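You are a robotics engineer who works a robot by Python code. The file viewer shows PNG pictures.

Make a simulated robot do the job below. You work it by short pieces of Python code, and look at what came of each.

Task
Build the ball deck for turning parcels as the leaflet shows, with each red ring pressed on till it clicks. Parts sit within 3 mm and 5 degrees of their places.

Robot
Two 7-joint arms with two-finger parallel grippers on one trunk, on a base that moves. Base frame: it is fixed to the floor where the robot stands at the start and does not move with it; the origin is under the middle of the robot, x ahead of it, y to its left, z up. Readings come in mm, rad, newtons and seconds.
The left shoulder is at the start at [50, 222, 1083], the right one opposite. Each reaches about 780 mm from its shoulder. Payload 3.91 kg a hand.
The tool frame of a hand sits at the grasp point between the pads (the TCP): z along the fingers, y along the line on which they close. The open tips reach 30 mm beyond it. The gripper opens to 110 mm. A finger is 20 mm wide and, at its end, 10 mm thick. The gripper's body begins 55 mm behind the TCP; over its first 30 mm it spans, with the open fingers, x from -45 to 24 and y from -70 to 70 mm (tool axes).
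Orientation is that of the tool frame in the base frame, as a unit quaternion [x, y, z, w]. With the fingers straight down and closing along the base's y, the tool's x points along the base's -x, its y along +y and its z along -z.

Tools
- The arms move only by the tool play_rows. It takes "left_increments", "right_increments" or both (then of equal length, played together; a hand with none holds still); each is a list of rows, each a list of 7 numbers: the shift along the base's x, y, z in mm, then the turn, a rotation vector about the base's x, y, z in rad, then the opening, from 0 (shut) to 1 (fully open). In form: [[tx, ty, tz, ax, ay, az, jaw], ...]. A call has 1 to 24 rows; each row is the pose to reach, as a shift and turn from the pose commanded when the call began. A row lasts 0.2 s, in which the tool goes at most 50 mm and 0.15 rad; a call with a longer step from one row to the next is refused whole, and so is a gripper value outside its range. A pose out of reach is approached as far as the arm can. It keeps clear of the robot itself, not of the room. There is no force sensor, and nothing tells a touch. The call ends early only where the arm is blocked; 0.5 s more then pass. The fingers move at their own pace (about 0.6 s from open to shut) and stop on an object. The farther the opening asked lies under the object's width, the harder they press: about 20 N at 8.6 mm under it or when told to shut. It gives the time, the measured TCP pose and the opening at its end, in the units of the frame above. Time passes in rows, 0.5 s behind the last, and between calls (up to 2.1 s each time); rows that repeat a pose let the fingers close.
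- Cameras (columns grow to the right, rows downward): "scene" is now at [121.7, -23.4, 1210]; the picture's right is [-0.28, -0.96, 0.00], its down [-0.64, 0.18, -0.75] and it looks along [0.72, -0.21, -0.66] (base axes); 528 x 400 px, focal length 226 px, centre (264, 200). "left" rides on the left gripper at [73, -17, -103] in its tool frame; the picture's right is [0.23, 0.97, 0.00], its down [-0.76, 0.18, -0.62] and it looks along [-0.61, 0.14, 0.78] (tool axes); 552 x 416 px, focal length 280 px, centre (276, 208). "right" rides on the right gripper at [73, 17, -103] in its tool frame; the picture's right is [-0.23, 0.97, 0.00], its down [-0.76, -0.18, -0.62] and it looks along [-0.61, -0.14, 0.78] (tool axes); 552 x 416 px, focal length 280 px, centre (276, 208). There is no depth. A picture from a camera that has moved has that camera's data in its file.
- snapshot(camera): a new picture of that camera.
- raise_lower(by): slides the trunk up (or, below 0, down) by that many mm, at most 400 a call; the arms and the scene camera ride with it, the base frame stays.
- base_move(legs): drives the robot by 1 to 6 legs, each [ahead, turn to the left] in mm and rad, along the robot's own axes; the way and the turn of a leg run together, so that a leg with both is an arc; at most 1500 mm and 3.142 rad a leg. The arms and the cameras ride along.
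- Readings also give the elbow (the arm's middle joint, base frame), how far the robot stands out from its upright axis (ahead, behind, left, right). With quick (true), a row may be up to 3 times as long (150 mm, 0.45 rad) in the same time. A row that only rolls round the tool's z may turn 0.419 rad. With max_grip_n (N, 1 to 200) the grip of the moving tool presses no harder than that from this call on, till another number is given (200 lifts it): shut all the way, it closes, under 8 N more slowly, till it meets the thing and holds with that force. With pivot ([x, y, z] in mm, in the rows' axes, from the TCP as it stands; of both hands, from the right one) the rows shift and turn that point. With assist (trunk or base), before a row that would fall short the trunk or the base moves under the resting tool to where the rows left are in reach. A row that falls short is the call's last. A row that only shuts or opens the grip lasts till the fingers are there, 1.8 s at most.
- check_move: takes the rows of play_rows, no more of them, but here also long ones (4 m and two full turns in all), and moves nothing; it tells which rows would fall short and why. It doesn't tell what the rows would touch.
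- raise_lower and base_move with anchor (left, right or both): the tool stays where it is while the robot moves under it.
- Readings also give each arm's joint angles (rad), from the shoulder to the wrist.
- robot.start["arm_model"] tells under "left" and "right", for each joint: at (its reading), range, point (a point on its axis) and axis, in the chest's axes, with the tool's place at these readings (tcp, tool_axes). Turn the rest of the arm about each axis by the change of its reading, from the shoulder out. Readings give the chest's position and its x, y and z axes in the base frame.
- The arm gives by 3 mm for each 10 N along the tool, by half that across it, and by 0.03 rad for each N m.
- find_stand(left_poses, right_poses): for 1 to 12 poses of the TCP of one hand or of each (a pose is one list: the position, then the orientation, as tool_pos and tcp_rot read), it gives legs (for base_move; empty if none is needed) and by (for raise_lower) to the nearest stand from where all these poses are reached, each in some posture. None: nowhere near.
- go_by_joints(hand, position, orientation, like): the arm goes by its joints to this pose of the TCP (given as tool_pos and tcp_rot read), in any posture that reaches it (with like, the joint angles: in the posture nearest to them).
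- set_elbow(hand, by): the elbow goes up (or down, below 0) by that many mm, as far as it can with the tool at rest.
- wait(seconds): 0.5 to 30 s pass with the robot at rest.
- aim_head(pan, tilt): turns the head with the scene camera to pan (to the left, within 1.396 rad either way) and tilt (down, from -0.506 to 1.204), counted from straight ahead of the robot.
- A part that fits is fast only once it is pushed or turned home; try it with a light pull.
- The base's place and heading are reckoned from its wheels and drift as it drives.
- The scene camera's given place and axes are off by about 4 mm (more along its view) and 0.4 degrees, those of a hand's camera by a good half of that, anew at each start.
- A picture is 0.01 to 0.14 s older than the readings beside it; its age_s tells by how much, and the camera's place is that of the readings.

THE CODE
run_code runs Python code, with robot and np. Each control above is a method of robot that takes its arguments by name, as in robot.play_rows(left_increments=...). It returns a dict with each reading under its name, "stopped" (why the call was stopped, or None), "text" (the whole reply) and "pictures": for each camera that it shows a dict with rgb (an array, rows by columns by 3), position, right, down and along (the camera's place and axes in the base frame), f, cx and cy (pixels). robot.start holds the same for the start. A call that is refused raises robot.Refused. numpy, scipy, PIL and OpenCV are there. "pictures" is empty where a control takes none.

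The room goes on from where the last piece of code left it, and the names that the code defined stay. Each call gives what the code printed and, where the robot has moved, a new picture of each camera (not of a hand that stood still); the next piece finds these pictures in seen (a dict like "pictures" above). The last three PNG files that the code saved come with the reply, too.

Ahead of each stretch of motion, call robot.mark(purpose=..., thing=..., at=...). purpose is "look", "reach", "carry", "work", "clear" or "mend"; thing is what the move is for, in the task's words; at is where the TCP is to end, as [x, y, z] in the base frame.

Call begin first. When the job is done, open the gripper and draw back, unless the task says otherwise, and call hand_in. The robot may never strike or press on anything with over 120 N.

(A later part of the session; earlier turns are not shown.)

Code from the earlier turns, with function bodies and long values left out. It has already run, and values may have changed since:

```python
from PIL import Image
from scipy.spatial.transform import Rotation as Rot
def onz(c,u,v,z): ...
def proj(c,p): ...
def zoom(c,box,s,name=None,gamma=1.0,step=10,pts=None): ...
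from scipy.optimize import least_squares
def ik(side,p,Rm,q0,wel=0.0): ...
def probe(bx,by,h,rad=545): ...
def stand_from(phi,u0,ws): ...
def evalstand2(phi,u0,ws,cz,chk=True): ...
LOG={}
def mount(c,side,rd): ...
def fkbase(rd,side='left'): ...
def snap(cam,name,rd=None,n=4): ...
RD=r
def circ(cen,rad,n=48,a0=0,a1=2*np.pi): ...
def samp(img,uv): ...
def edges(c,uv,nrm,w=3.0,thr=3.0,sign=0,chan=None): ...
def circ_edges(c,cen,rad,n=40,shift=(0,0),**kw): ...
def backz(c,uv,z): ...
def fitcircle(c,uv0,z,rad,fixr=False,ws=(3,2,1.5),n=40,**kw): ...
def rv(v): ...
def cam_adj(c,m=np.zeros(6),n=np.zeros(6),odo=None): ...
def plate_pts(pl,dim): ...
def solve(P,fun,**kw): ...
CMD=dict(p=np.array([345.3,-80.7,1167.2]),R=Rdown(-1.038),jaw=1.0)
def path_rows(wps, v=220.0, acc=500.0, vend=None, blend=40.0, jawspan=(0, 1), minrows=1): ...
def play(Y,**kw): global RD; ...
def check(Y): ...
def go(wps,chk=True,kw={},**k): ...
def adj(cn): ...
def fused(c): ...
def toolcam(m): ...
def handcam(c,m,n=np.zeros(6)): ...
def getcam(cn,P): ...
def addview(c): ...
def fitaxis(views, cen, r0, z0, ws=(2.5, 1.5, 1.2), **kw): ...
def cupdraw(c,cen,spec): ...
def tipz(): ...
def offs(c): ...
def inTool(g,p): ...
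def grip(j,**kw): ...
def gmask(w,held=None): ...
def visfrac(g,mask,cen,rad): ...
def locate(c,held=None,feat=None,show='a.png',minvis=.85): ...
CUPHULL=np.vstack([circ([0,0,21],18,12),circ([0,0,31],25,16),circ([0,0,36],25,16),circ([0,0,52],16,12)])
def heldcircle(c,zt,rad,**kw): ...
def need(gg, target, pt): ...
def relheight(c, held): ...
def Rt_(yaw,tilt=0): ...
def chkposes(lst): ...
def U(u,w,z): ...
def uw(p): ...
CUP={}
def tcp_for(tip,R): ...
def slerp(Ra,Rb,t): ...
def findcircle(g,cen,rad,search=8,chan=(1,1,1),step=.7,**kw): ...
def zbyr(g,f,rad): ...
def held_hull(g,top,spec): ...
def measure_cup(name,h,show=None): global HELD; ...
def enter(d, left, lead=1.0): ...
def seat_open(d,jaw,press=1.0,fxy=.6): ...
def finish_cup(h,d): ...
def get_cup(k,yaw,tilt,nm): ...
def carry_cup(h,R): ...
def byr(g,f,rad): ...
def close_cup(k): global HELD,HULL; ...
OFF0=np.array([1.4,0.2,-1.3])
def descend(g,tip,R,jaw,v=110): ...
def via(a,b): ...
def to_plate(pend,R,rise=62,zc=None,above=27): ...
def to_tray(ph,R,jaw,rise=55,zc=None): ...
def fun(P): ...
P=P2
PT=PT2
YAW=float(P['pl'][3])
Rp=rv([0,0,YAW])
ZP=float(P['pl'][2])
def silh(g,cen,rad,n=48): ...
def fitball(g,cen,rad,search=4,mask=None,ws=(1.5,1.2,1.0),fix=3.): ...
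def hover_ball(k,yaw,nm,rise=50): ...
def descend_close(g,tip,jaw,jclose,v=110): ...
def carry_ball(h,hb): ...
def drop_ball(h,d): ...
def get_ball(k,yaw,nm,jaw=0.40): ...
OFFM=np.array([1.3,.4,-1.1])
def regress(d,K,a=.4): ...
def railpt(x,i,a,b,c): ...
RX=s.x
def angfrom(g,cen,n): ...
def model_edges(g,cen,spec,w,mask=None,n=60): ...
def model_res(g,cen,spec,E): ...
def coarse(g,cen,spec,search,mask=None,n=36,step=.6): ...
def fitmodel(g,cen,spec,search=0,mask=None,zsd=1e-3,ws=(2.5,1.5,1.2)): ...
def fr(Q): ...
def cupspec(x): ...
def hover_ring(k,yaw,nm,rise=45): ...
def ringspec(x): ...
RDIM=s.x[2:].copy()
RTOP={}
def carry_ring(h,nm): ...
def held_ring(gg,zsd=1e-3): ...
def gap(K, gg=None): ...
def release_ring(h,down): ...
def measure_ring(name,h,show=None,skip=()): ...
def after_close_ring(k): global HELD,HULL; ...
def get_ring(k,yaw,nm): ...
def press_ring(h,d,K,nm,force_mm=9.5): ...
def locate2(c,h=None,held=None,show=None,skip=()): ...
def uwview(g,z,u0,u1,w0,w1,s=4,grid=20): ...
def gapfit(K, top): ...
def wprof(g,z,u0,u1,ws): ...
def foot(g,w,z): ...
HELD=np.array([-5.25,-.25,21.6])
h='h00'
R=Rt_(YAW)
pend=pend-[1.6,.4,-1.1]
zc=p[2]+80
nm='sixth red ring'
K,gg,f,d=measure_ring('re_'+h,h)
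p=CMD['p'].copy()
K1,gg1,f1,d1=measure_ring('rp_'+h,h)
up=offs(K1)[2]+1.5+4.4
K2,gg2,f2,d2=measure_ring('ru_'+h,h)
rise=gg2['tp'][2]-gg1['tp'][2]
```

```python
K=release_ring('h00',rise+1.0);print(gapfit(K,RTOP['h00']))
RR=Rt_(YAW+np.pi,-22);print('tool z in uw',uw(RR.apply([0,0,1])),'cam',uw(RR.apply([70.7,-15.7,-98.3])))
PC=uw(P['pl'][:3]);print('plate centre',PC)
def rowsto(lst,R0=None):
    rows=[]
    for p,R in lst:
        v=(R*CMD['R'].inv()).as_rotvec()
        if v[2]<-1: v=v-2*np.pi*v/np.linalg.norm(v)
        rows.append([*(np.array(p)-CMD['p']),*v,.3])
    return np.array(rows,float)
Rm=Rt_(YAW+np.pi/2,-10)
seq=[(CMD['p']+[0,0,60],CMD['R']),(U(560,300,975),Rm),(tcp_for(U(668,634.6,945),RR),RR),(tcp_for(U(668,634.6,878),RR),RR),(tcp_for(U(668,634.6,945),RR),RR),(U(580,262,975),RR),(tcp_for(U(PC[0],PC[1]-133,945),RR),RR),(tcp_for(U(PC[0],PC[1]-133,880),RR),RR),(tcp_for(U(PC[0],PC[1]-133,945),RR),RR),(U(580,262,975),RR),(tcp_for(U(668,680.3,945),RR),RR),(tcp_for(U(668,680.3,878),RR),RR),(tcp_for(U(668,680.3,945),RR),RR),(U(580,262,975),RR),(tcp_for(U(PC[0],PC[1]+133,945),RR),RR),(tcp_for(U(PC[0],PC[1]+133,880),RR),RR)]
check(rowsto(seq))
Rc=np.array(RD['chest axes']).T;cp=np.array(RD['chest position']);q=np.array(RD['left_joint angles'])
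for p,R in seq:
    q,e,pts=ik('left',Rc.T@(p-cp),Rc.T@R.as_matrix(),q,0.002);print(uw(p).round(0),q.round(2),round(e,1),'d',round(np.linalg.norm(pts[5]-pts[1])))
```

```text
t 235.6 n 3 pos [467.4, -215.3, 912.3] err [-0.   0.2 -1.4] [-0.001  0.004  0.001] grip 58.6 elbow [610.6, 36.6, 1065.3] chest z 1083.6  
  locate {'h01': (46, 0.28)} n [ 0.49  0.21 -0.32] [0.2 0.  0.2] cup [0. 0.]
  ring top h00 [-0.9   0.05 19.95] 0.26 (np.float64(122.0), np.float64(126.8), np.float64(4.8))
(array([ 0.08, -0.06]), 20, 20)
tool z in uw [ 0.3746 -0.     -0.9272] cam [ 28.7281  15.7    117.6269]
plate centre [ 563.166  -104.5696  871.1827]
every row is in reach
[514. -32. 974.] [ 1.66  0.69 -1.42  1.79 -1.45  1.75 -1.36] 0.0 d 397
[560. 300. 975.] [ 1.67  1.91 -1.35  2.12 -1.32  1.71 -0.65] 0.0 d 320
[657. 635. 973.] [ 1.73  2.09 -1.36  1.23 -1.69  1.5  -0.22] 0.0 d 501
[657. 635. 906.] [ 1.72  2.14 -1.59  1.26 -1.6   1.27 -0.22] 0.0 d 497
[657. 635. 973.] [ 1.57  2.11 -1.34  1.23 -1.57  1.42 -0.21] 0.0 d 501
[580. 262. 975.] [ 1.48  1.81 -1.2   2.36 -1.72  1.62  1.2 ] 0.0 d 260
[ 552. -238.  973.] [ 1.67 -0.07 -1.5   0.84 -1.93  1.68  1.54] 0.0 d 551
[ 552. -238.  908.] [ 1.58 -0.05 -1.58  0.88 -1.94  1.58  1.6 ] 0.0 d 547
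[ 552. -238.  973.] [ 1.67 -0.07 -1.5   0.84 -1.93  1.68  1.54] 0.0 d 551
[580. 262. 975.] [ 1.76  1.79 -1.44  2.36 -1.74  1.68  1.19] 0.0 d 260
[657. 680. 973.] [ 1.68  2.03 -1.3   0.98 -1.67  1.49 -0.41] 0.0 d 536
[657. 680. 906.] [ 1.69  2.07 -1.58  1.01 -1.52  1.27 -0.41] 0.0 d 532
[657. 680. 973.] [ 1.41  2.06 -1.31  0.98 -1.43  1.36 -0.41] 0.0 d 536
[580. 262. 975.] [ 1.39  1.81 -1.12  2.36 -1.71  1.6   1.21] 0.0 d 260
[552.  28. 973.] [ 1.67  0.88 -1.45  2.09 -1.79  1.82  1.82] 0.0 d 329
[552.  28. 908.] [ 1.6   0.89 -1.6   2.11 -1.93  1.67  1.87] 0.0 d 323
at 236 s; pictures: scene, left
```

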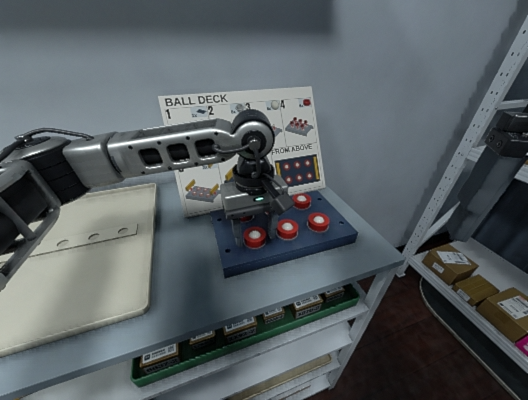

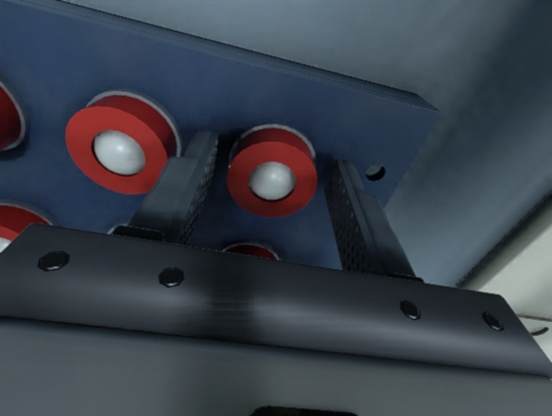

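```python
def line_edges(g,a,b,n=30,w=2.5,mask=None,**kw):
    t=np.linspace(0,1,n)[:,None];X=a+(b-a)*t;ok0=((X-g['position'])@g['along'])>20
    uv=proj(g,X);d=proj(g,X+.01*(b-a))-uv;d/=np.linalg.norm(d,axis=1)[:,None];nr=np.c_[d[:,1],-d[:,0]]
    e,ok,bb=edges(g,np.clip(uv,-50,650),nr,w=w,**kw);ok&=ok0
    if mask is not None: ok&=~mask[np.clip(uv[:,1].astype(int),0,415),np.clip(uv[:,0].astype(int),0,551)]
    return e[ok]
def line_res(g,a,b,e):
    if len(e)==0: return np.zeros(0)
    n=np.cross(a-g['position'],b-g['position']);l=np.array([n@g['right'],n@g['down'],n@g['along']*g['f']])
    return (l[0]*(e[:,0]-g['cx'])+l[1]*(e[:,1]-g['cy'])+l[2])/np.hypot(l[0],l[1])
g=getcam('V3',P)
print([ (uw(onz(g,u,v,ZP))-PC).round(1) for u,v in[(65.5,168),(383,225),(510,17)]])
def pl_(du,dw): return U(PC[0]+du,PC[1]+dw,ZP)
for nm,a,b,ax in[('right',(-75,-151),(75,-151),1),('left',(-75,151),(75,151),1),('far',(86,-140),(86,140),0)]:
    for cn in['V3','H1','H2','H3','hv_h12','in_h12','hv_h02','in_h02','hv_h10','hv_h01','hv_h00']:
        g=getcam(cn,P);e=line_edges(g,pl_(*a),pl_(*b),w=4,mask=gmask(33,CUPHULL))
        if len(e)>7:
            q=np.array([uw(p) for p in backz(g,e,ZP)])-PC;print(nm,cn,len(e),np.median(q[:,ax]).round(2),np.std(q[:,ax]).round(2),np.polyfit(q[:,1-ax],q[:,ax],1)[0].round(4))
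```

```text
[array([  89.2, -149.8,    0. ]), array([ 87.9, 149.1,   0. ]), array([-91.4, 147.2,   0. ])]
right V3 21 -150.09 0.09 0.0025
right hv_h12 16 -149.95 0.08 0.0032
right in_h12 16 -149.91 0.07 0.0026
right hv_h02 24 -149.83 0.12 0.0031
right in_h02 24 -149.85 0.11 0.0028
right hv_h01 16 -149.93 0.05 0.0017
left V3 30 149.6 0.16 -0.002
left H1 15 149.75 0.04 -0.0016
left H2 15 149.29 0.05 -0.0018
left H3 13 149.47 0.04 -0.0019
left hv_h02 17 149.11 1.85 0.03
left in_h02 13 149.15 0.08 -0.001
left hv_h10 21 149.88 0.11 -0.0029
left hv_h01 24 149.33 0.16 -0.0043
left hv_h00 11 149.68 0.16 -0.0016
far V3 11 89.74 0.17 0.0016
far hv_h12 13 89.99 0.23 0.0004
far in_h12 14 90.07 0.24 0.0002
far hv_h10 9 89.65 0.07 0.0001
at 236 s; pictures: none, as the robot has not moved
```

```python
Y1=U(668.5,634.6,902);tcp=tcp_for(Y1-[0,0,24],RR)
robot.mark(purpose="reach",thing="first yellow rail",at=tcp.tolist())
p=CMD['p'].copy();ph=tcp+[0,0,62]-OFF0
Y=path_rows([(p+[0,0,62],None,None),(U(555,300,978),None,0.33),(ph,None,0.33)],blend=[40,150],v=200,vend=200,minrows=24)
tot=rowsto([(ph,RR)])[0,3:6];A=np.linalg.norm(tot)
st=np.r_[.06,.11,np.full(19,.1485),.11,.06,.02];st[2:21]*=(A-.36)/(19*.1485);print(A,st.max(),len(Y))
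Y[:,3:6]=np.outer(np.cumsum(st),tot/A)
t=check(Y);assert 'every row' in t and st.max()<.15
r=play(Y);K=snap('left','a_y1',r);g=handcam(K,P['lm']);print(offs(K),r['left_joint angles'])
zoom(K,(100,0,460,300),3,'a.png',.8,step=20,pts=proj(g,np.array([railpt(RX,i,a,b,c) for i in(0,1) for a in(0,1) for b in(0,1) for c in(0,1)])))
Ks=snap('scene','rings_s',r);zoom(Ks,(195,175,375,285),6,'b.png',.8)
```

```text
3.1415926535897927 0.1463996133468312 24
every row is in reach
t 240.8 n 24 pos [841.8, 353.3, 968.2] err [ 0.7  0.1 -0.9] [0.002 0.001 0.002] grip 36.6 elbow [491.8, 403.0, 1093.0] chest z 1083.6  
[ 1.2    0.654 -1.321] [1.555, 2.114, -1.356, 1.237, -1.55, 1.389, -0.211]
at 241 s; pictures: scene, left, a.png, b.png
```

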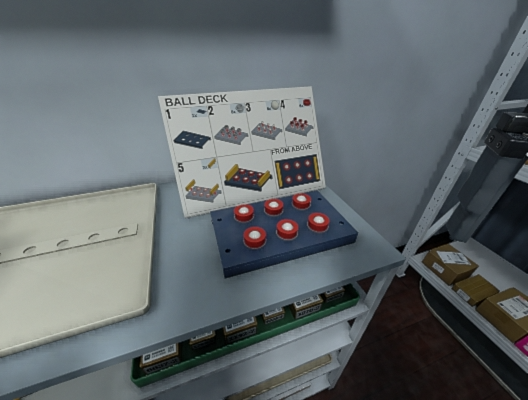

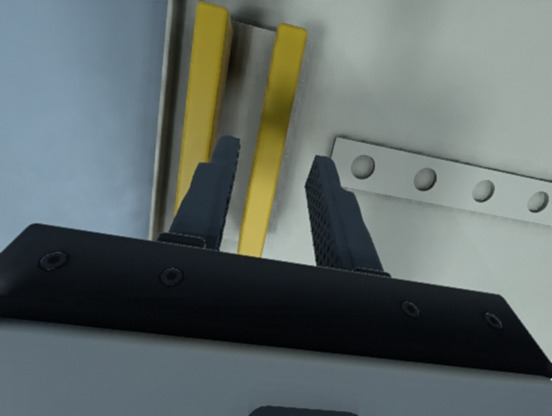

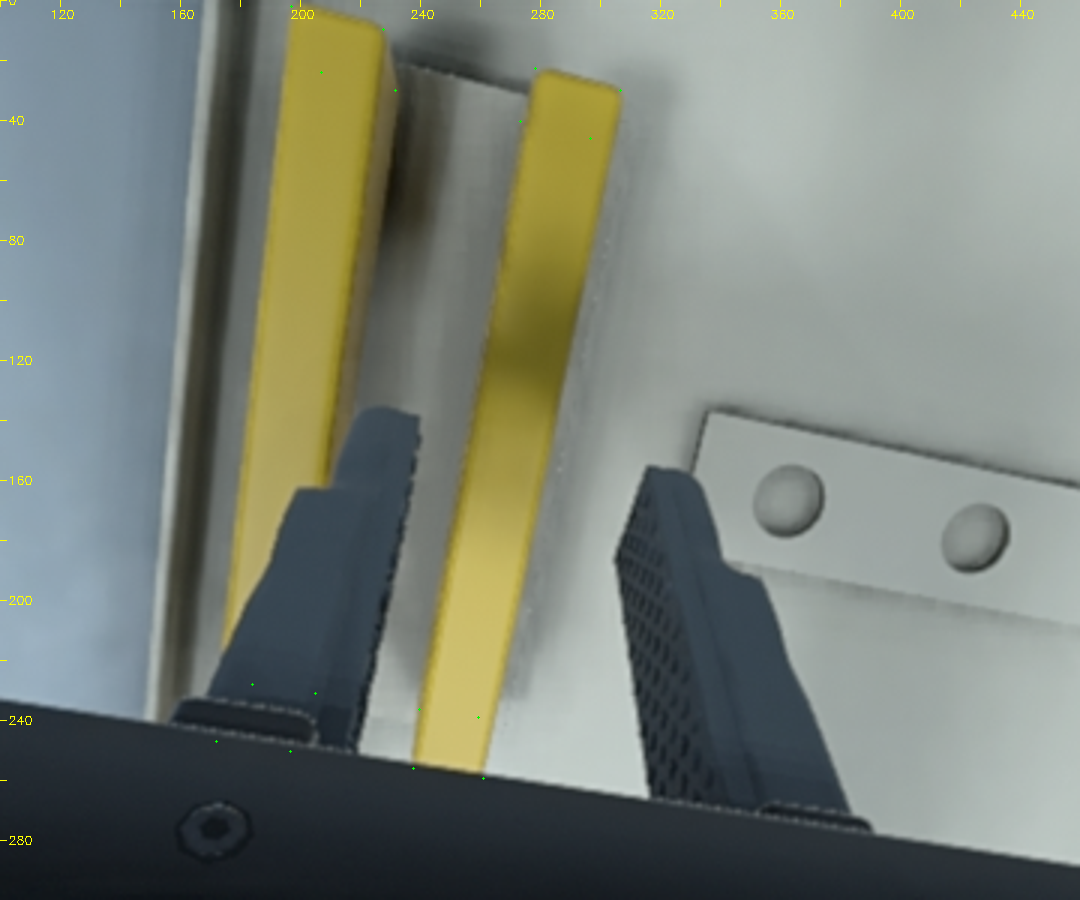

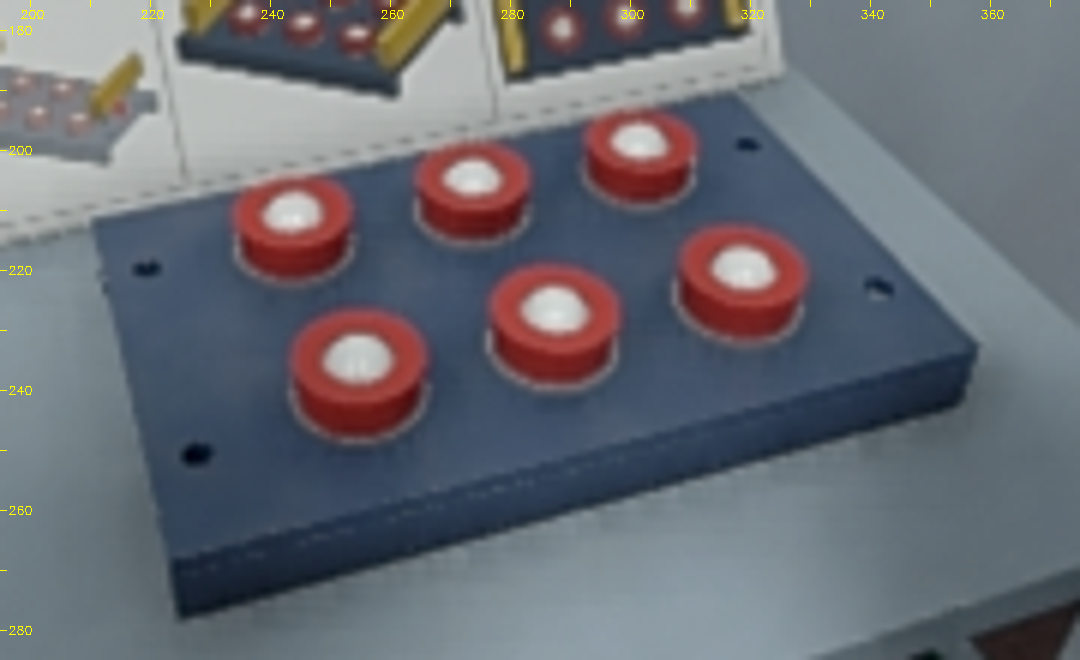

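```python
from scipy.spatial import ConvexHull
SG=np.array([[a,b,c] for a in(-1,1) for b in(-1,1) for c in(-1,1)],float)
def railcorners(cen,Rm,dim,rho): return cen+(SG*(np.array(dim)/2-rho))@Rm.T
def isyellow(c): return (c[...,0]-c[...,2]>.42*c[...,0])&(c[...,1]-c[...,2]>.3*c[...,1])
def rail_edges(g,cen,Rm,dim,rho,w,mask):
    C=railcorners(cen,Rm,dim,rho);dep=(C-g['position'])@g['along']
    if dep.min()<10: return []
    uv=proj(g,C);hv=ConvexHull(uv).vertices;out=[]
    for i,j in zip(hv,np.roll(hv,-1)):
        n=int(np.clip(np.linalg.norm(uv[i]-uv[j])/2.5,3,50));t=np.linspace(.06,.94,n)[:,None];X=C[i]+(C[j]-C[i])*t
        q=proj(g,X);d=uv[j]-uv[i];d/=np.linalg.norm(d);nr=np.array([d[1],-d[0]])
        if nr@(uv[i]-uv.mean(0))<0: nr=-nr
        pn=np.cross(C[i]-g['position'],C[j]-g['position']);pn/=np.linalg.norm(pn)
        if pn@(cen-g['position'])>0: pn=-pn
        q=proj(g,X+rho*pn);N=np.tile(nr,(n,1));ins=(q[:,0]>5)&(q[:,0]<547)&(q[:,1]>5)&(q[:,1]<411)
        if not ins.any(): continue
        q=q[ins];N=N[ins];e,ok,b=edges(g,q,N,w=w,thr=5)
        ok&=isyellow(samp(g['img'],e-2.5*N))&~isyellow(samp(g['img'],e+2.5*N))&~mask[np.clip(e[:,1].astype(int),0,415),np.clip(e[:,0].astype(int),0,551)]
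        if ok.sum()>=2: out.append((i,j,e[ok]))
    return out
def rail_res(g,cen,Rm,dim,rho,E):
    C=railcorners(cen,Rm,dim,rho);out=[np.zeros(0)]
    for i,j,e in E:
        D=g['along']+np.outer((e[:,0]-g['cx'])/g['f'],g['right'])+np.outer((e[:,1]-g['cy'])/g['f'],g['down'])
        n=np.cross(D,C[j]-C[i]);n/=np.linalg.norm(n,axis=1)[:,None];sg=np.sign(n@((C[i]+C[j])/2-cen))
        ds=(n@(g['position']-C[i]))*sg-rho;out.append(ds*g['f']/np.linalg.norm((C[i]+C[j])/2-g['position']))
    return np.concatenate(out)
VW=['a_y1','a_r4','b_r4','cl_r4','a_cC','cl_cC','a_cF','cl_cF','a_r3','cl_r3','cl_b6']
Q={'c0':[668.5,634.6,0.0],'c1':[667.7,680.3,0.0],'z':[883.5],'dim':[150,16.5,37],'rho':[2.],**{n:np.zeros(6) for n in VW}}
def railpose(Q,i): c=Q['c%d'%i];return U(c[0],c[1],Q['z'][0]),rv([0,0,YAW+c[2]])
for w in(4,2.5,1.5):
    EE={(n,i):rail_edges(handcam(LOG[n],P['lm'],Q[n]),*railpose(Q,i),Q['dim'],Q['rho'][0],w,gmask(LOG[n]['rd']['left_grip_width']+2)) for n in VW for i in(0,1)}
    def fq(Q):
        G={n:handcam(LOG[n],P['lm'],Q[n]) for n in VW}
        return np.concatenate([rail_res(G[n],*railpose(Q,i),Q['dim'],Q['rho'][0],E)/1.0 for (n,i),E in EE.items()]+[Q[n]/[.55,.55,.55,.0013,.0013,.0013] for n in VW]+[(Q['rho']-2)/1.])
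    Q,SQ,s=solve(Q,fq,loss='soft_l1',f_scale=.7,max_nfev=12)
for k in['c0','c1','z','dim','rho']: print(k,Q[k],SQ[k])
print({k:sum(len(e[2]) for e in E) for k,E in EE.items()},np.median(np.abs(s.fun)))
for n in VW: print(n,Q[n][:3].round(1),end=';')
ims=[zoom(LOG[n],(0,0,552,290),1,step=0,gamma=.8,pts=np.vstack([np.zeros((1,2))]+[e[2] for i in(0,1) for e in EE[n,i]])) for n in['a_y1','a_r4','b_r4','a_cC','a_cF','cl_cF']]
Image.fromarray(np.vstack([np.hstack(ims[i:i+2]) for i in(0,2,4)])).save('a.png')
```

```text
c0 [668.0944 635.765    0.0123] [0.3444 0.3277 0.0018]
c1 [667.6132 681.8701   0.016 ] [0.4262 0.4384 0.0029]
z [883.6679] [0.5597]
dim [149.4206  17.2579  38.3736] [0.6273 0.2018 0.5625]
rho [1.6474] [0.5887]
{('a_y1', 0): 119, ('a_y1', 1): 52, ('a_r4', 0): 114, ('a_r4', 1): 15, ('b_r4', 0): 43, ('b_r4', 1): 30, ('cl_r4', 0): 44, ('cl_r4', 1): 11, ('a_cC', 0): 57, ('a_cC', 1): 36, ('cl_cC', 0): 31, ('cl_cC', 1): 0, ('a_cF', 0): 37, ('a_cF', 1): 24, ('cl_cF', 0): 33, ('cl_cF', 1): 5, ('a_r3', 0): 3, ('a_r3', 1): 0, ('cl_r3', 0): 0, ('cl_r3', 1): 0, ('cl_b6', 0): 23, ('cl_b6', 1): 2} 0.18965555775531467
a_y1 [-0.  -0.5 -0.2];a_r4 [ 0.3  0.1 -0.7];b_r4 [-0.  -0.1  0.2];cl_r4 [-0.2  0.2  0. ];a_cC [0.4 0.1 0.2];cl_cC [0.1 0.3 0.2];a_cF [-0.1 -0.7  0.8];cl_cF [-0.   0.  -0.4];a_r3 [-0.5  0.1 -0.3];cl_r3 [-0.  0. -0.];cl_b6 [0.1 0.  0.1];
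at 241 s; pictures: a.png
```

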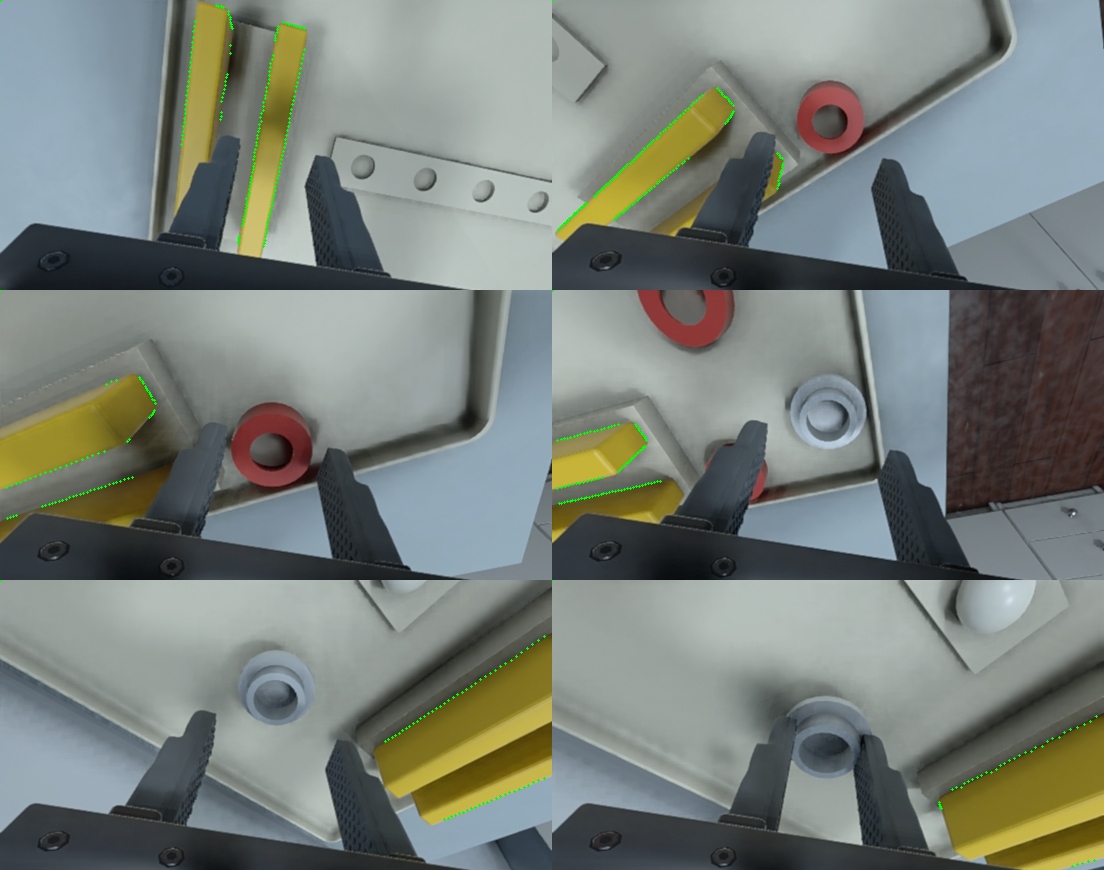

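```python
RLD=np.array([149.8,17.2,38.3]);RHO=1.7;RZ=883.65
def fit_rail(K,cen,Rm,free=(1,1,.3,.0001,.0001,.02),ws=(4,2.5,1.5),g=None):
    g=g or handcam(K,P['lm']);mask=gmask(K['rd']['left_grip_width']+2);x=np.zeros(6)
    po=lambda x:(cen+Rm@x[:3],Rm@rv(x[3:]))
    for w in ws:
        E=rail_edges(g,*po(x),RLD,RHO,w,mask)
        s=least_squares(lambda x:np.r_[rail_res(g,*po(x),RLD,RHO,E)/.6,x/np.array(free)],x,loss='soft_l1',f_scale=1,x_scale=[1,1,1,.01,.01,.01]);x=s.x
    print('  rail fit',x[:3].round(2),(x[3:]*1e3).round(1),[(i,j,len(e)) for i,j,e in E],round(float(np.median(np.abs(s.fun[:-6])))*.6,2))
    return (*po(x),np.vstack([e[2] for e in E]))
def grasp_rail(K,cen,Rm,nm):
    global RAILT,RAILR
    g=handcam(K,P['lm']);yaw=np.arctan2(Rm[1,0],Rm[0,0]);R=Rt_(yaw+np.pi,-22);tip=cen+Rm@[22,0,RLD[2]/2-22]
    d=tcp_for(tip,R)-g['tp'];o=g['tp']-CMD['p'];pe=CMD['p']+d+.6*(o-OFF0)
    r=go([(pe+[0,0,32],R,.245),(pe,R,.245)],v=100,vend=150,blend=12)
    K=snap('left','b_'+nm,r);g=handcam(K,P['lm']);c2,R2,e=fit_rail(K,cen,Rm,free=(3,3,.3,.0001,.0001,.01))
    el=R2.T@(g['tp']+g['tR']@[0,0,30]-c2);print('  tip in rail',el.round(2),offs(K).round(1))
    return K,c2,R2,e,el
cen,Rm=railpose(Q,0);cen,Rm,e=fit_rail(K:=LOG['a_y1'],cen,Rm)
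K,c2,R2,e,el=grasp_rail(K,cen,Rm,'y1')
zoom(K,(150,0,420,280),4,'a.png',.8,step=20,pts=e)
```

```text
rail fit [ 1.16 -0.8  -3.46] [-0.  -0.   1.7] [(np.int32(7), np.int32(5), 9), (np.int32(5), np.int32(1), 50), (np.int32(3), np.int32(2), 4), (np.int32(2), np.int32(6), 50), (np.int32(6), np.int32(7), 6)] 0.23
t 242.5 n 6 pos [864.0, 345.3, 904.6] err [ 1.4 -0.  -1.9] [-0.002 -0.002 -0.004] grip 26.8 elbow [509.2, 391.1, 1074.2] chest z 1080.2  
  rail fit [-0.37  0.5  -0.04] [-0.  -0.  -8.7] [(np.int32(7), np.int32(5), 13), (np.int32(5), np.int32(1), 31), (np.int32(2), np.int32(6), 18), (np.int32(6), np.int32(7), 7)] 0.49
  tip in rail [22.56 -0.28 -3.4 ] [ 1.5  0.4 -1.9]
at 243 s; pictures: scene, left, a.png
```

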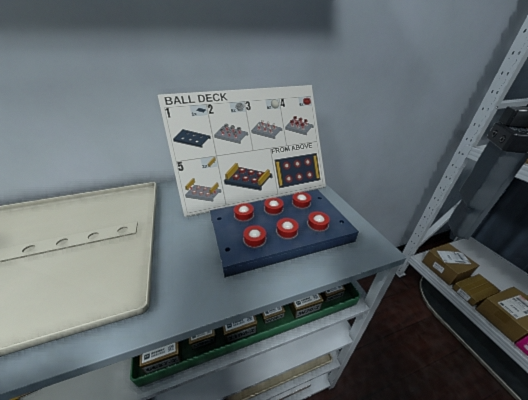

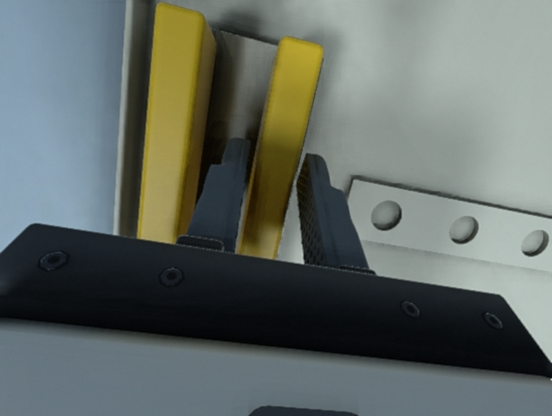

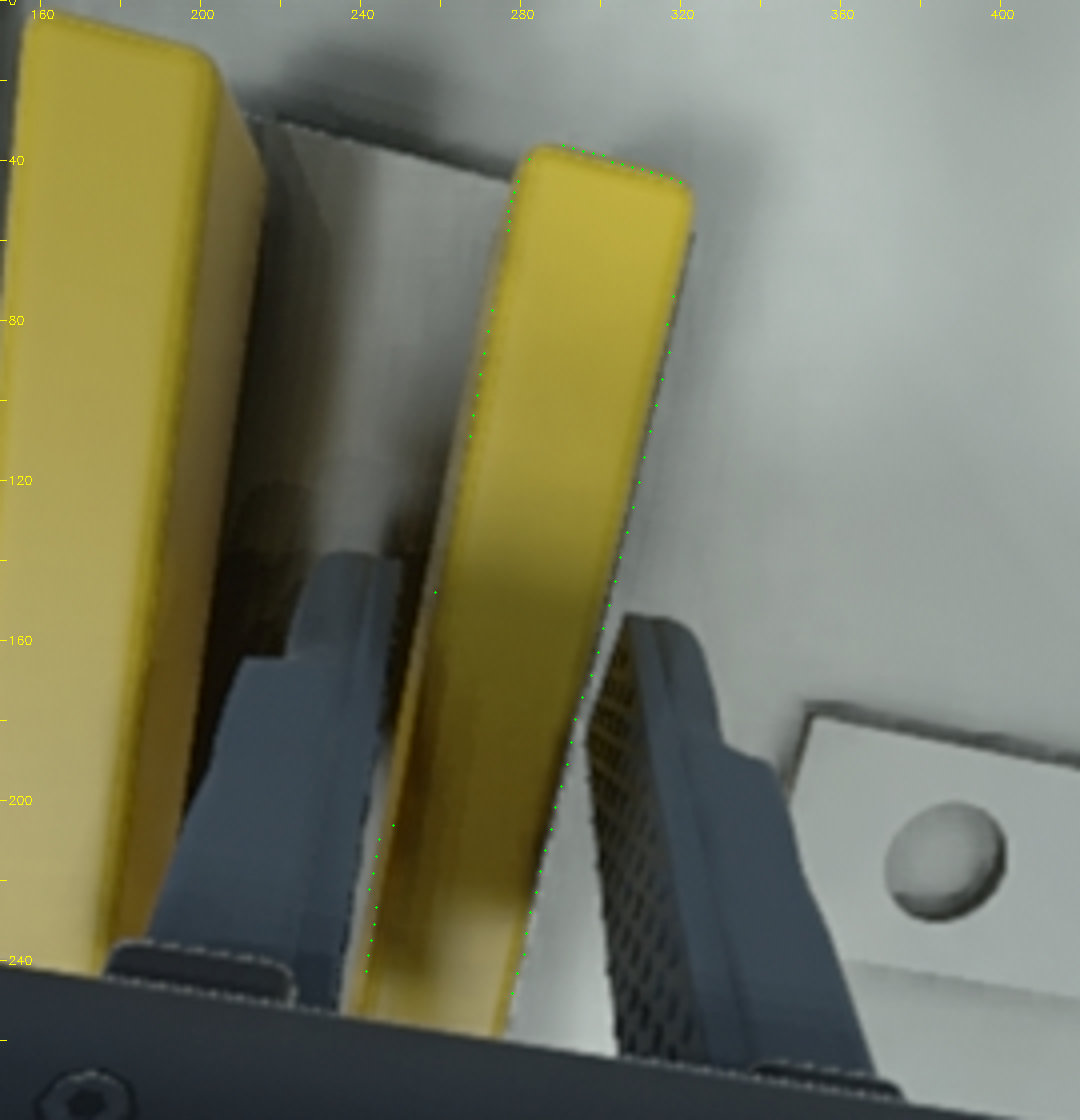

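```python
r=grip(0.0);K=snap('left','cl_y1',r)
def top_edges(g,cen,Rm,dim,rho,w,mask):
    # keep only silhouette edges that are not the foot of a side face seen at a grazing angle
    C=railcorners(cen,Rm,dim,rho);out=[];cl=Rm.T@(g['position']-cen)
    for i,j,e in rail_edges(g,cen,Rm,dim,rho,w,mask):
        if not(SG[i,2]>0 and SG[j,2]>0) and SG[i,1]==SG[j,1] and abs(cl[1])<35: continue
        out.append((i,j,e))
    return out
VW2=VW+['b_y1'];Q['b_y1']=np.zeros(6)
for w in(3,2,1.5):
    EE={(n,i):top_edges(handcam(LOG[n],P['lm'],Q[n]),*railpose(Q,i),Q['dim'],Q['rho'][0],w,gmask(LOG[n]['rd']['left_grip_width']+2)) for n in VW2 for i in(0,1)}
    def fq(Q):
        G={n:handcam(LOG[n],P['lm'],Q[n]) for n in VW2}
        return np.concatenate([rail_res(G[n],*railpose(Q,i),Q['dim'],Q['rho'][0],E)/1.0 for (n,i),E in EE.items()]+[Q[n]/[.55,.55,.55,.0013,.0013,.0013] for n in VW2]+[(Q['rho']-2)/1.])
    Q,SQ,s=solve(Q,fq,loss='soft_l1',f_scale=.7,max_nfev=12)
for k in['c0','c1','z','dim','rho']: print(k,Q[k],SQ[k])
for n in VW2: print(n,Q[n][:3].round(1),end=';')
zoom(LOG['b_y1'],(140,0,340,140),6,'a.png',.8,pts=np.vstack([e[2] for i in(0,1) for e in EE['b_y1',i]]))
zoom(K,(200,10,360,280),4,'b.png',.7)
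```

```text
t 243.1 n 1 pos [864.0, 345.6, 904.8] err [ 1.4  0.3 -1.7] [-0.    -0.002 -0.004] grip 18.1 elbow [509.2, 391.1, 1074.2] chest z 1080.2  
c0 [668.115  635.7326   0.0114] [0.3019 0.2757 0.0021]
c1 [667.5586 681.721    0.0137] [0.3422 0.3701 0.0026]
z [883.7024] [0.5482]
dim [149.7553  17.5508  39.3695] [0.6551 0.388  0.7559]
rho [2.8084] [0.978]
a_y1 [-0.1  0.1 -0.1];a_r4 [-0.   0.1 -0.1];b_r4 [ 0.1 -0.1  0.1];cl_r4 [-0.1  0.2  0. ];a_cC [0.5 0.  0.2];cl_cC [0.2 0.2 0.3];a_cF [-0.1 -0.6  0.7];cl_cF [ 0.   0.  -0.3];a_r3 [-0.5  0.1 -0.3];cl_r3 [-0.  0.  0.];cl_b6 [0.1 0.1 0.2];b_y1 [ 0.  -0.6 -0.6];
at 243 s; pictures: scene, left, a.png, b.png
```

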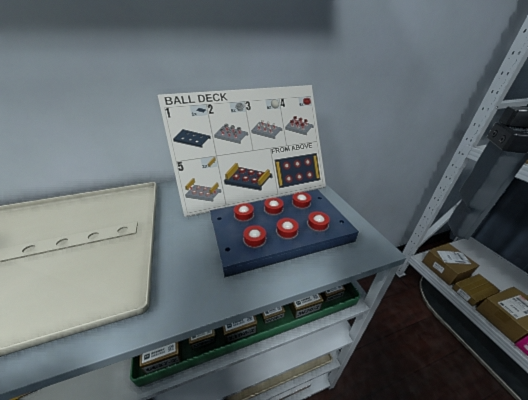

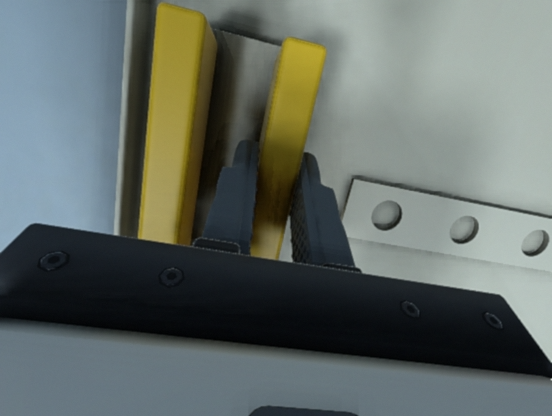

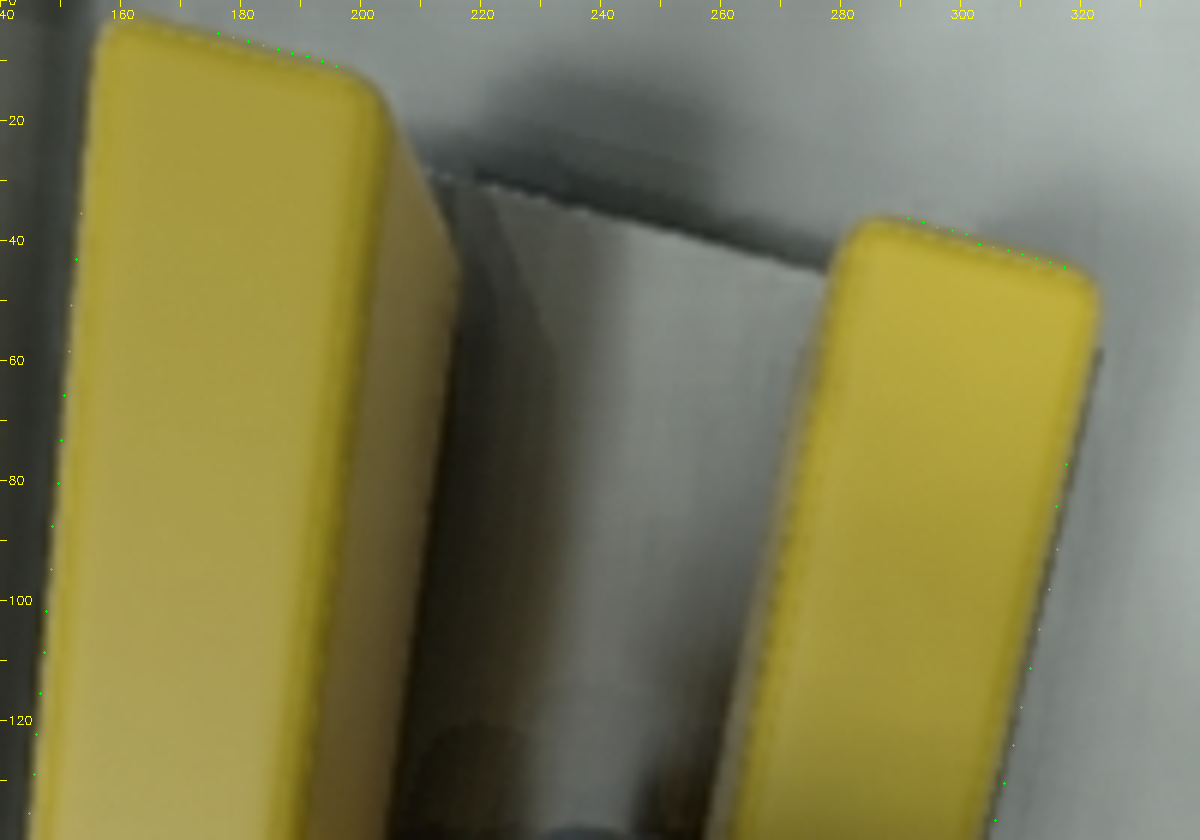

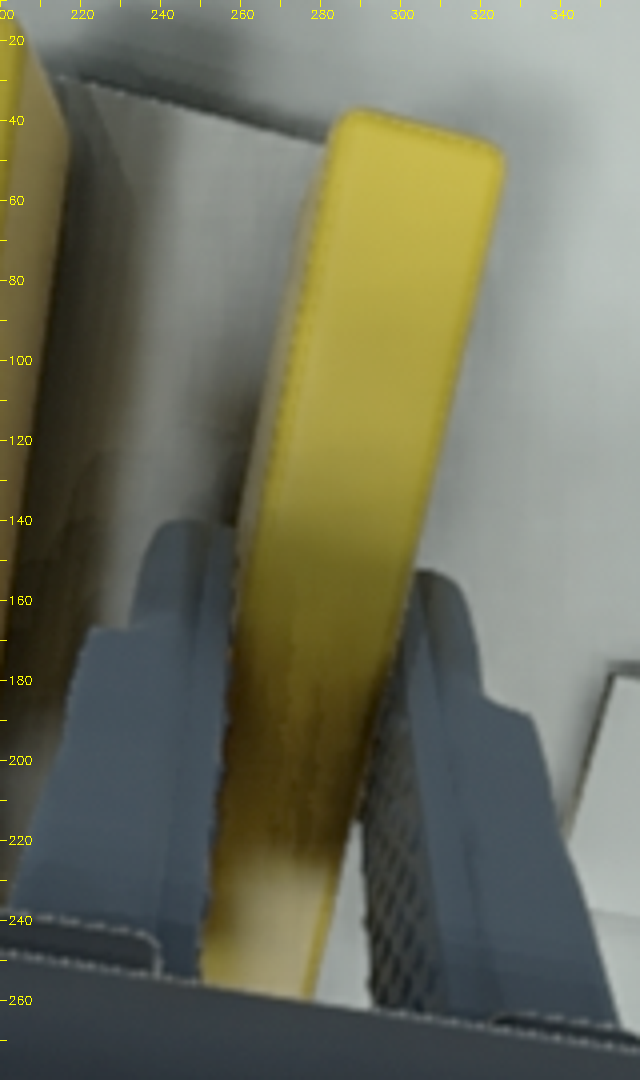

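```python
r=robot.wait(seconds=0.5);r['cmd']=dict(CMD);RD=r;print(r['left_grip_width'],r['left_tool_pos'],r['left_tcp_rot'])
K=snap('left','cl_y1',r)
RLD=np.array([150,17.8,39.5]);RHO=2.8;RZ=883.7
def fit_rail(K,cen,Rm,free=(1,1,.3,.0001,.0001,.02),ws=(4,2.5,1.5),g=None):
    g=g or handcam(K,P['lm']);mask=gmask(K['rd']['left_grip_width']+2);x=np.zeros(6)
    po=lambda x:(cen+Rm@x[:3],Rm@rv(x[3:]))
    for w in ws:
        E=top_edges(g,*po(x),RLD,RHO,w,mask)
        s=least_squares(lambda x:np.r_[rail_res(g,*po(x),RLD,RHO,E)/.6,x/np.array(free)],x,loss='soft_l1',f_scale=1,x_scale=[1,1,1,.01,.01,.01]);x=s.x
    print('  rail fit',x[:3].round(2),(x[3:]*1e3).round(1),[(int(i),int(j),len(e)) for i,j,e in E],round(float(np.median(np.abs(s.fun[:-6])))*.6,2))
    return (*po(x),np.vstack([e[2] for e in E]))
g=handcam(K,P['lm']);cen,Rm=railpose(Q,0);c2,R2,e=fit_rail(K,cen,Rm,free=(3,3,.01,.0001,.0001,.02))
RAILT=inTool(g,c2);RAILR=g['tR'].T@R2;print(RAILT,(Rot.from_matrix(RAILR).inv()*(RR.inv()*Rot.from_matrix(Rp))).as_rotvec())
zoom(K,(200,10,360,280),4,'b.png',.7,pts=e)
```

```text
18.1 [864.0, 345.6, 904.8] [0.966, -0.176, 0.189, 0.035]
  rail fit [-0.28 -0.35 -0.  ] [0.  0.  1.7] [(7, 5, 12), (5, 1, 16)] 0.13
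[-19.2436  -0.2156  14.9229] [-0.0014 -0.0022 -0.0026]
at 244 s; pictures: scene, b.png
```

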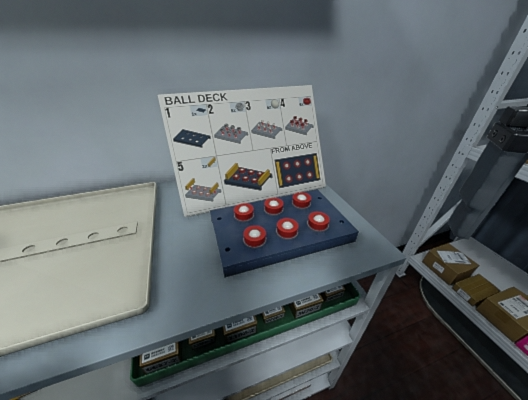

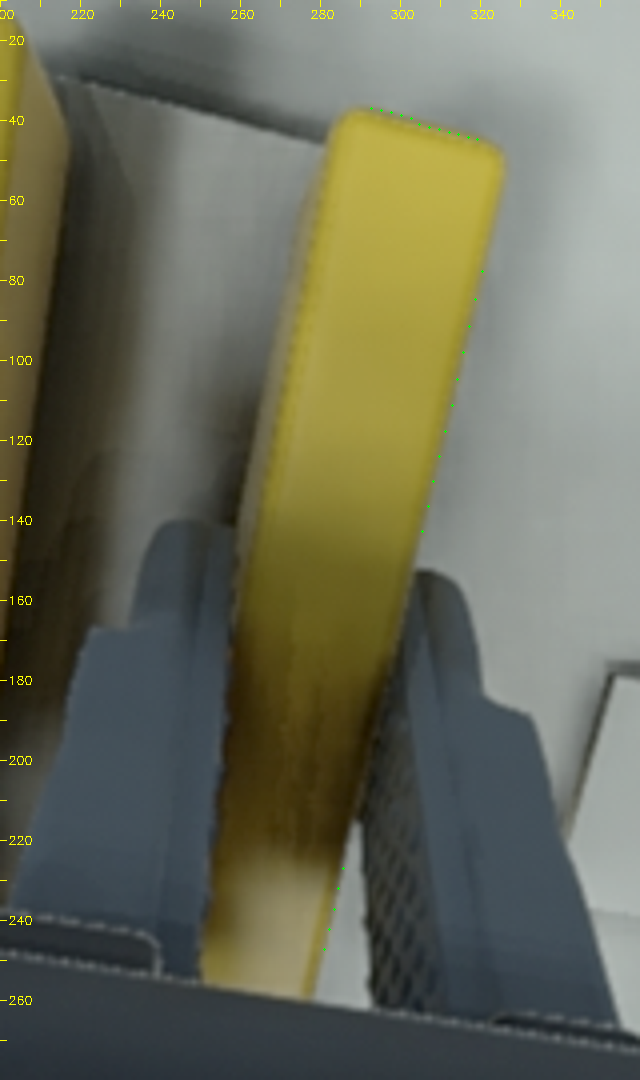

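```python
def rail_target(dw,h):
    cen=U(PC[0],PC[1]+dw,ZP+RLD[2]/2+h);Rtool=Rp@RAILR.T
    return cen-Rtool@RAILT,Rot.from_matrix(Rtool)
def carry_rail(dw,nm):
    pe,R=rail_target(dw,27)
    robot.mark(purpose="carry",thing=nm,at=(pe-[0,0,27]).tolist())
    pe=pe-OFFM;p=CMD['p'].copy();zc=p[2]+74
    Y=path_rows([([p[0],p[1],zc],None,None),(U(600,262,zc),slerp(CMD['R'],R,.5),None),([pe[0],pe[1],zc],R,None),(pe,R,None)],blend=[36,150,24],v=240,acc=330,vend=260)
    print(len(Y))
    if len(Y)>24: Y=path_rows([([p[0],p[1],zc],None,None),(U(600,262,zc),slerp(CMD['R'],R,.5),None),([pe[0],pe[1],zc],R,None),(pe,R,None)],blend=[36,150,24],v=248,acc=600,vend=450)
    t=check(Y[:24]);assert 'every row' in t
    return Y
Y=carry_rail(-133,'first yellow rail');print(len(Y),np.linalg.norm(np.diff(Y[:,:3],axis=0,prepend=0),axis=1).round(0))
```

```text
25
every row is in reach
22 [15. 38. 45. 49. 49. 49. 49. 49. 49. 49. 49. 49. 49. 49. 49. 49. 49. 49. 49. 45. 27. 11.]
at 244 s; pictures: scene
```

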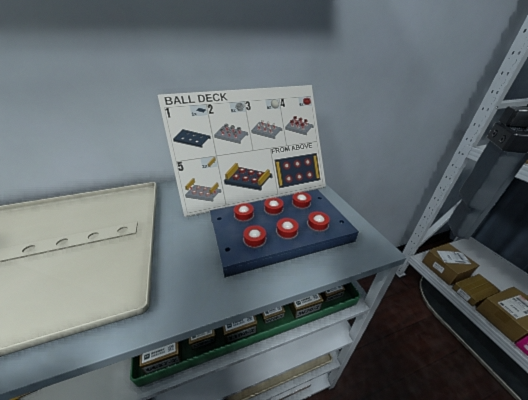

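```python
r=go([(CMD['p']+[0,0,32],None,None)],v=70,acc=150,vend=400)
K=snap('left','up_y1',r);g=handcam(K,P['lm']);c2,R2,e=fit_rail(K,g['tp']+g['tR']@RAILT,g['tR']@RAILR,free=(3,3,.01,.0001,.0001,.02))
print(offs(K));zoom(K,(140,0,400,280),4,'b.png',.7,pts=e)
```

```text
t 244.7 n 4 pos [863.8, 345.3, 936.7] err [ 1.2 -0.  -1.8] [-0.002 -0.002 -0.004] grip 18.1 elbow [509.6, 393.5, 1083.1] chest z 1080.2  
  rail fit [ 0.19 -0.03  0.  ] [-0. -0. -1.] [(7, 5, 12), (5, 1, 16)] 0.04
[ 1.2351  1.0901 -1.4975]
at 245 s; pictures: scene, left, b.png
```

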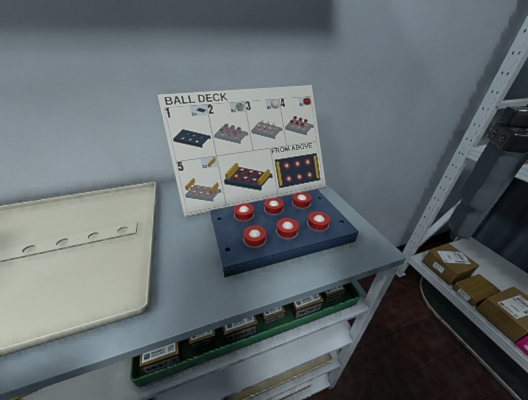

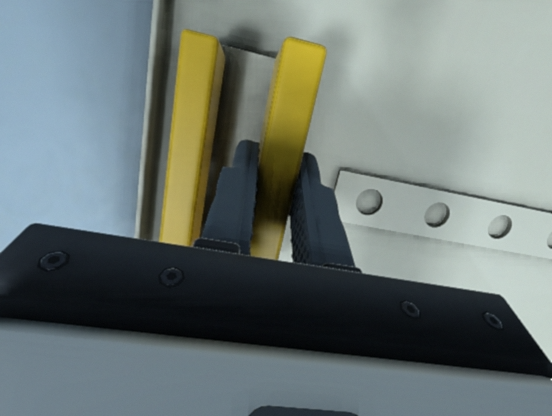

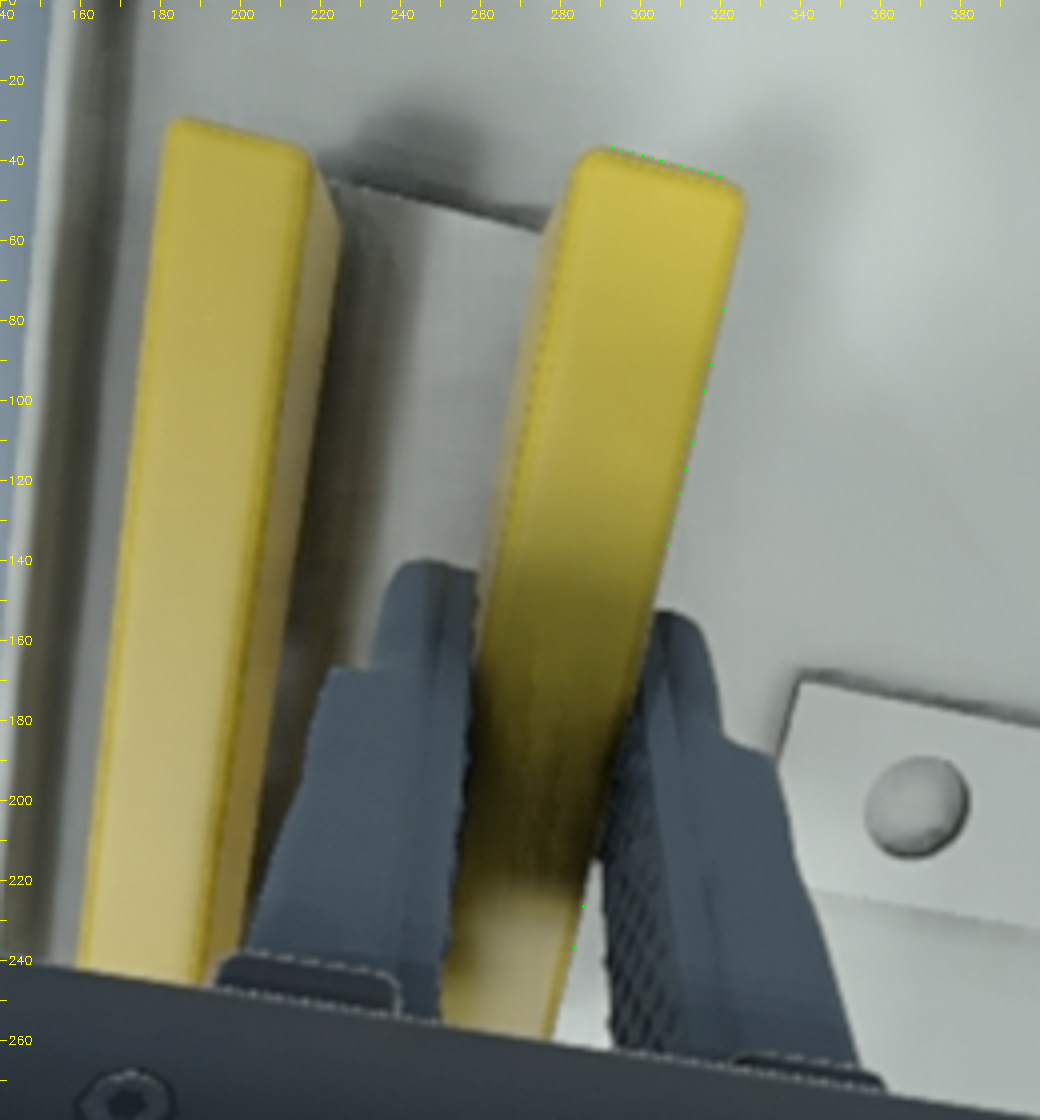

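```python
pe,R=rail_target(-133,27);pe=pe-OFFM;p=CMD['p'].copy();zc=p[2]+44
r=go([([p[0],p[1],zc],None,None),(U(600,262,zc),slerp(CMD['R'],R,.5),None),([pe[0],pe[1],zc],R,None),(pe,R,None)],blend=[30,150,24],v=240,acc=450,vend=260)
K=snap('left','h_y1',r);Ks=snap('scene','h_y1s',r);g=handcam(K,P['lm']);print(offs(K))
c2,R2,e=fit_rail(K,g['tp']+g['tR']@RAILT,g['tR']@RAILR,free=(3,3,.01,.0001,.0001,.02))
zoom(K,(0,0,552,290),2,'a.png',.7,step=20,pts=np.vstack([e]+[proj(g,circ(PT[k],5.3,16)) for k in('p01','p11')]))
zoom(Ks,(290,160,380,250),12,'b.png',.7)
```

```text
t 250.0 n 24 pos [448.9, -430.9, 937.7] err [ 0.  -0.5 -2.4] [-0.001  0.001 -0.   ] grip 18.1 elbow [454.5, -127.0, 1099.1] chest z 1082.0  
[-0.0727  0.2179 -2.7399]
  rail fit [ 0.05  0.1  -0.  ] [-0.  -0.  -6.5] [(7, 5, 12), (5, 1, 16)] 0.05
at 250 s; pictures: scene, left, a.png, b.png
```

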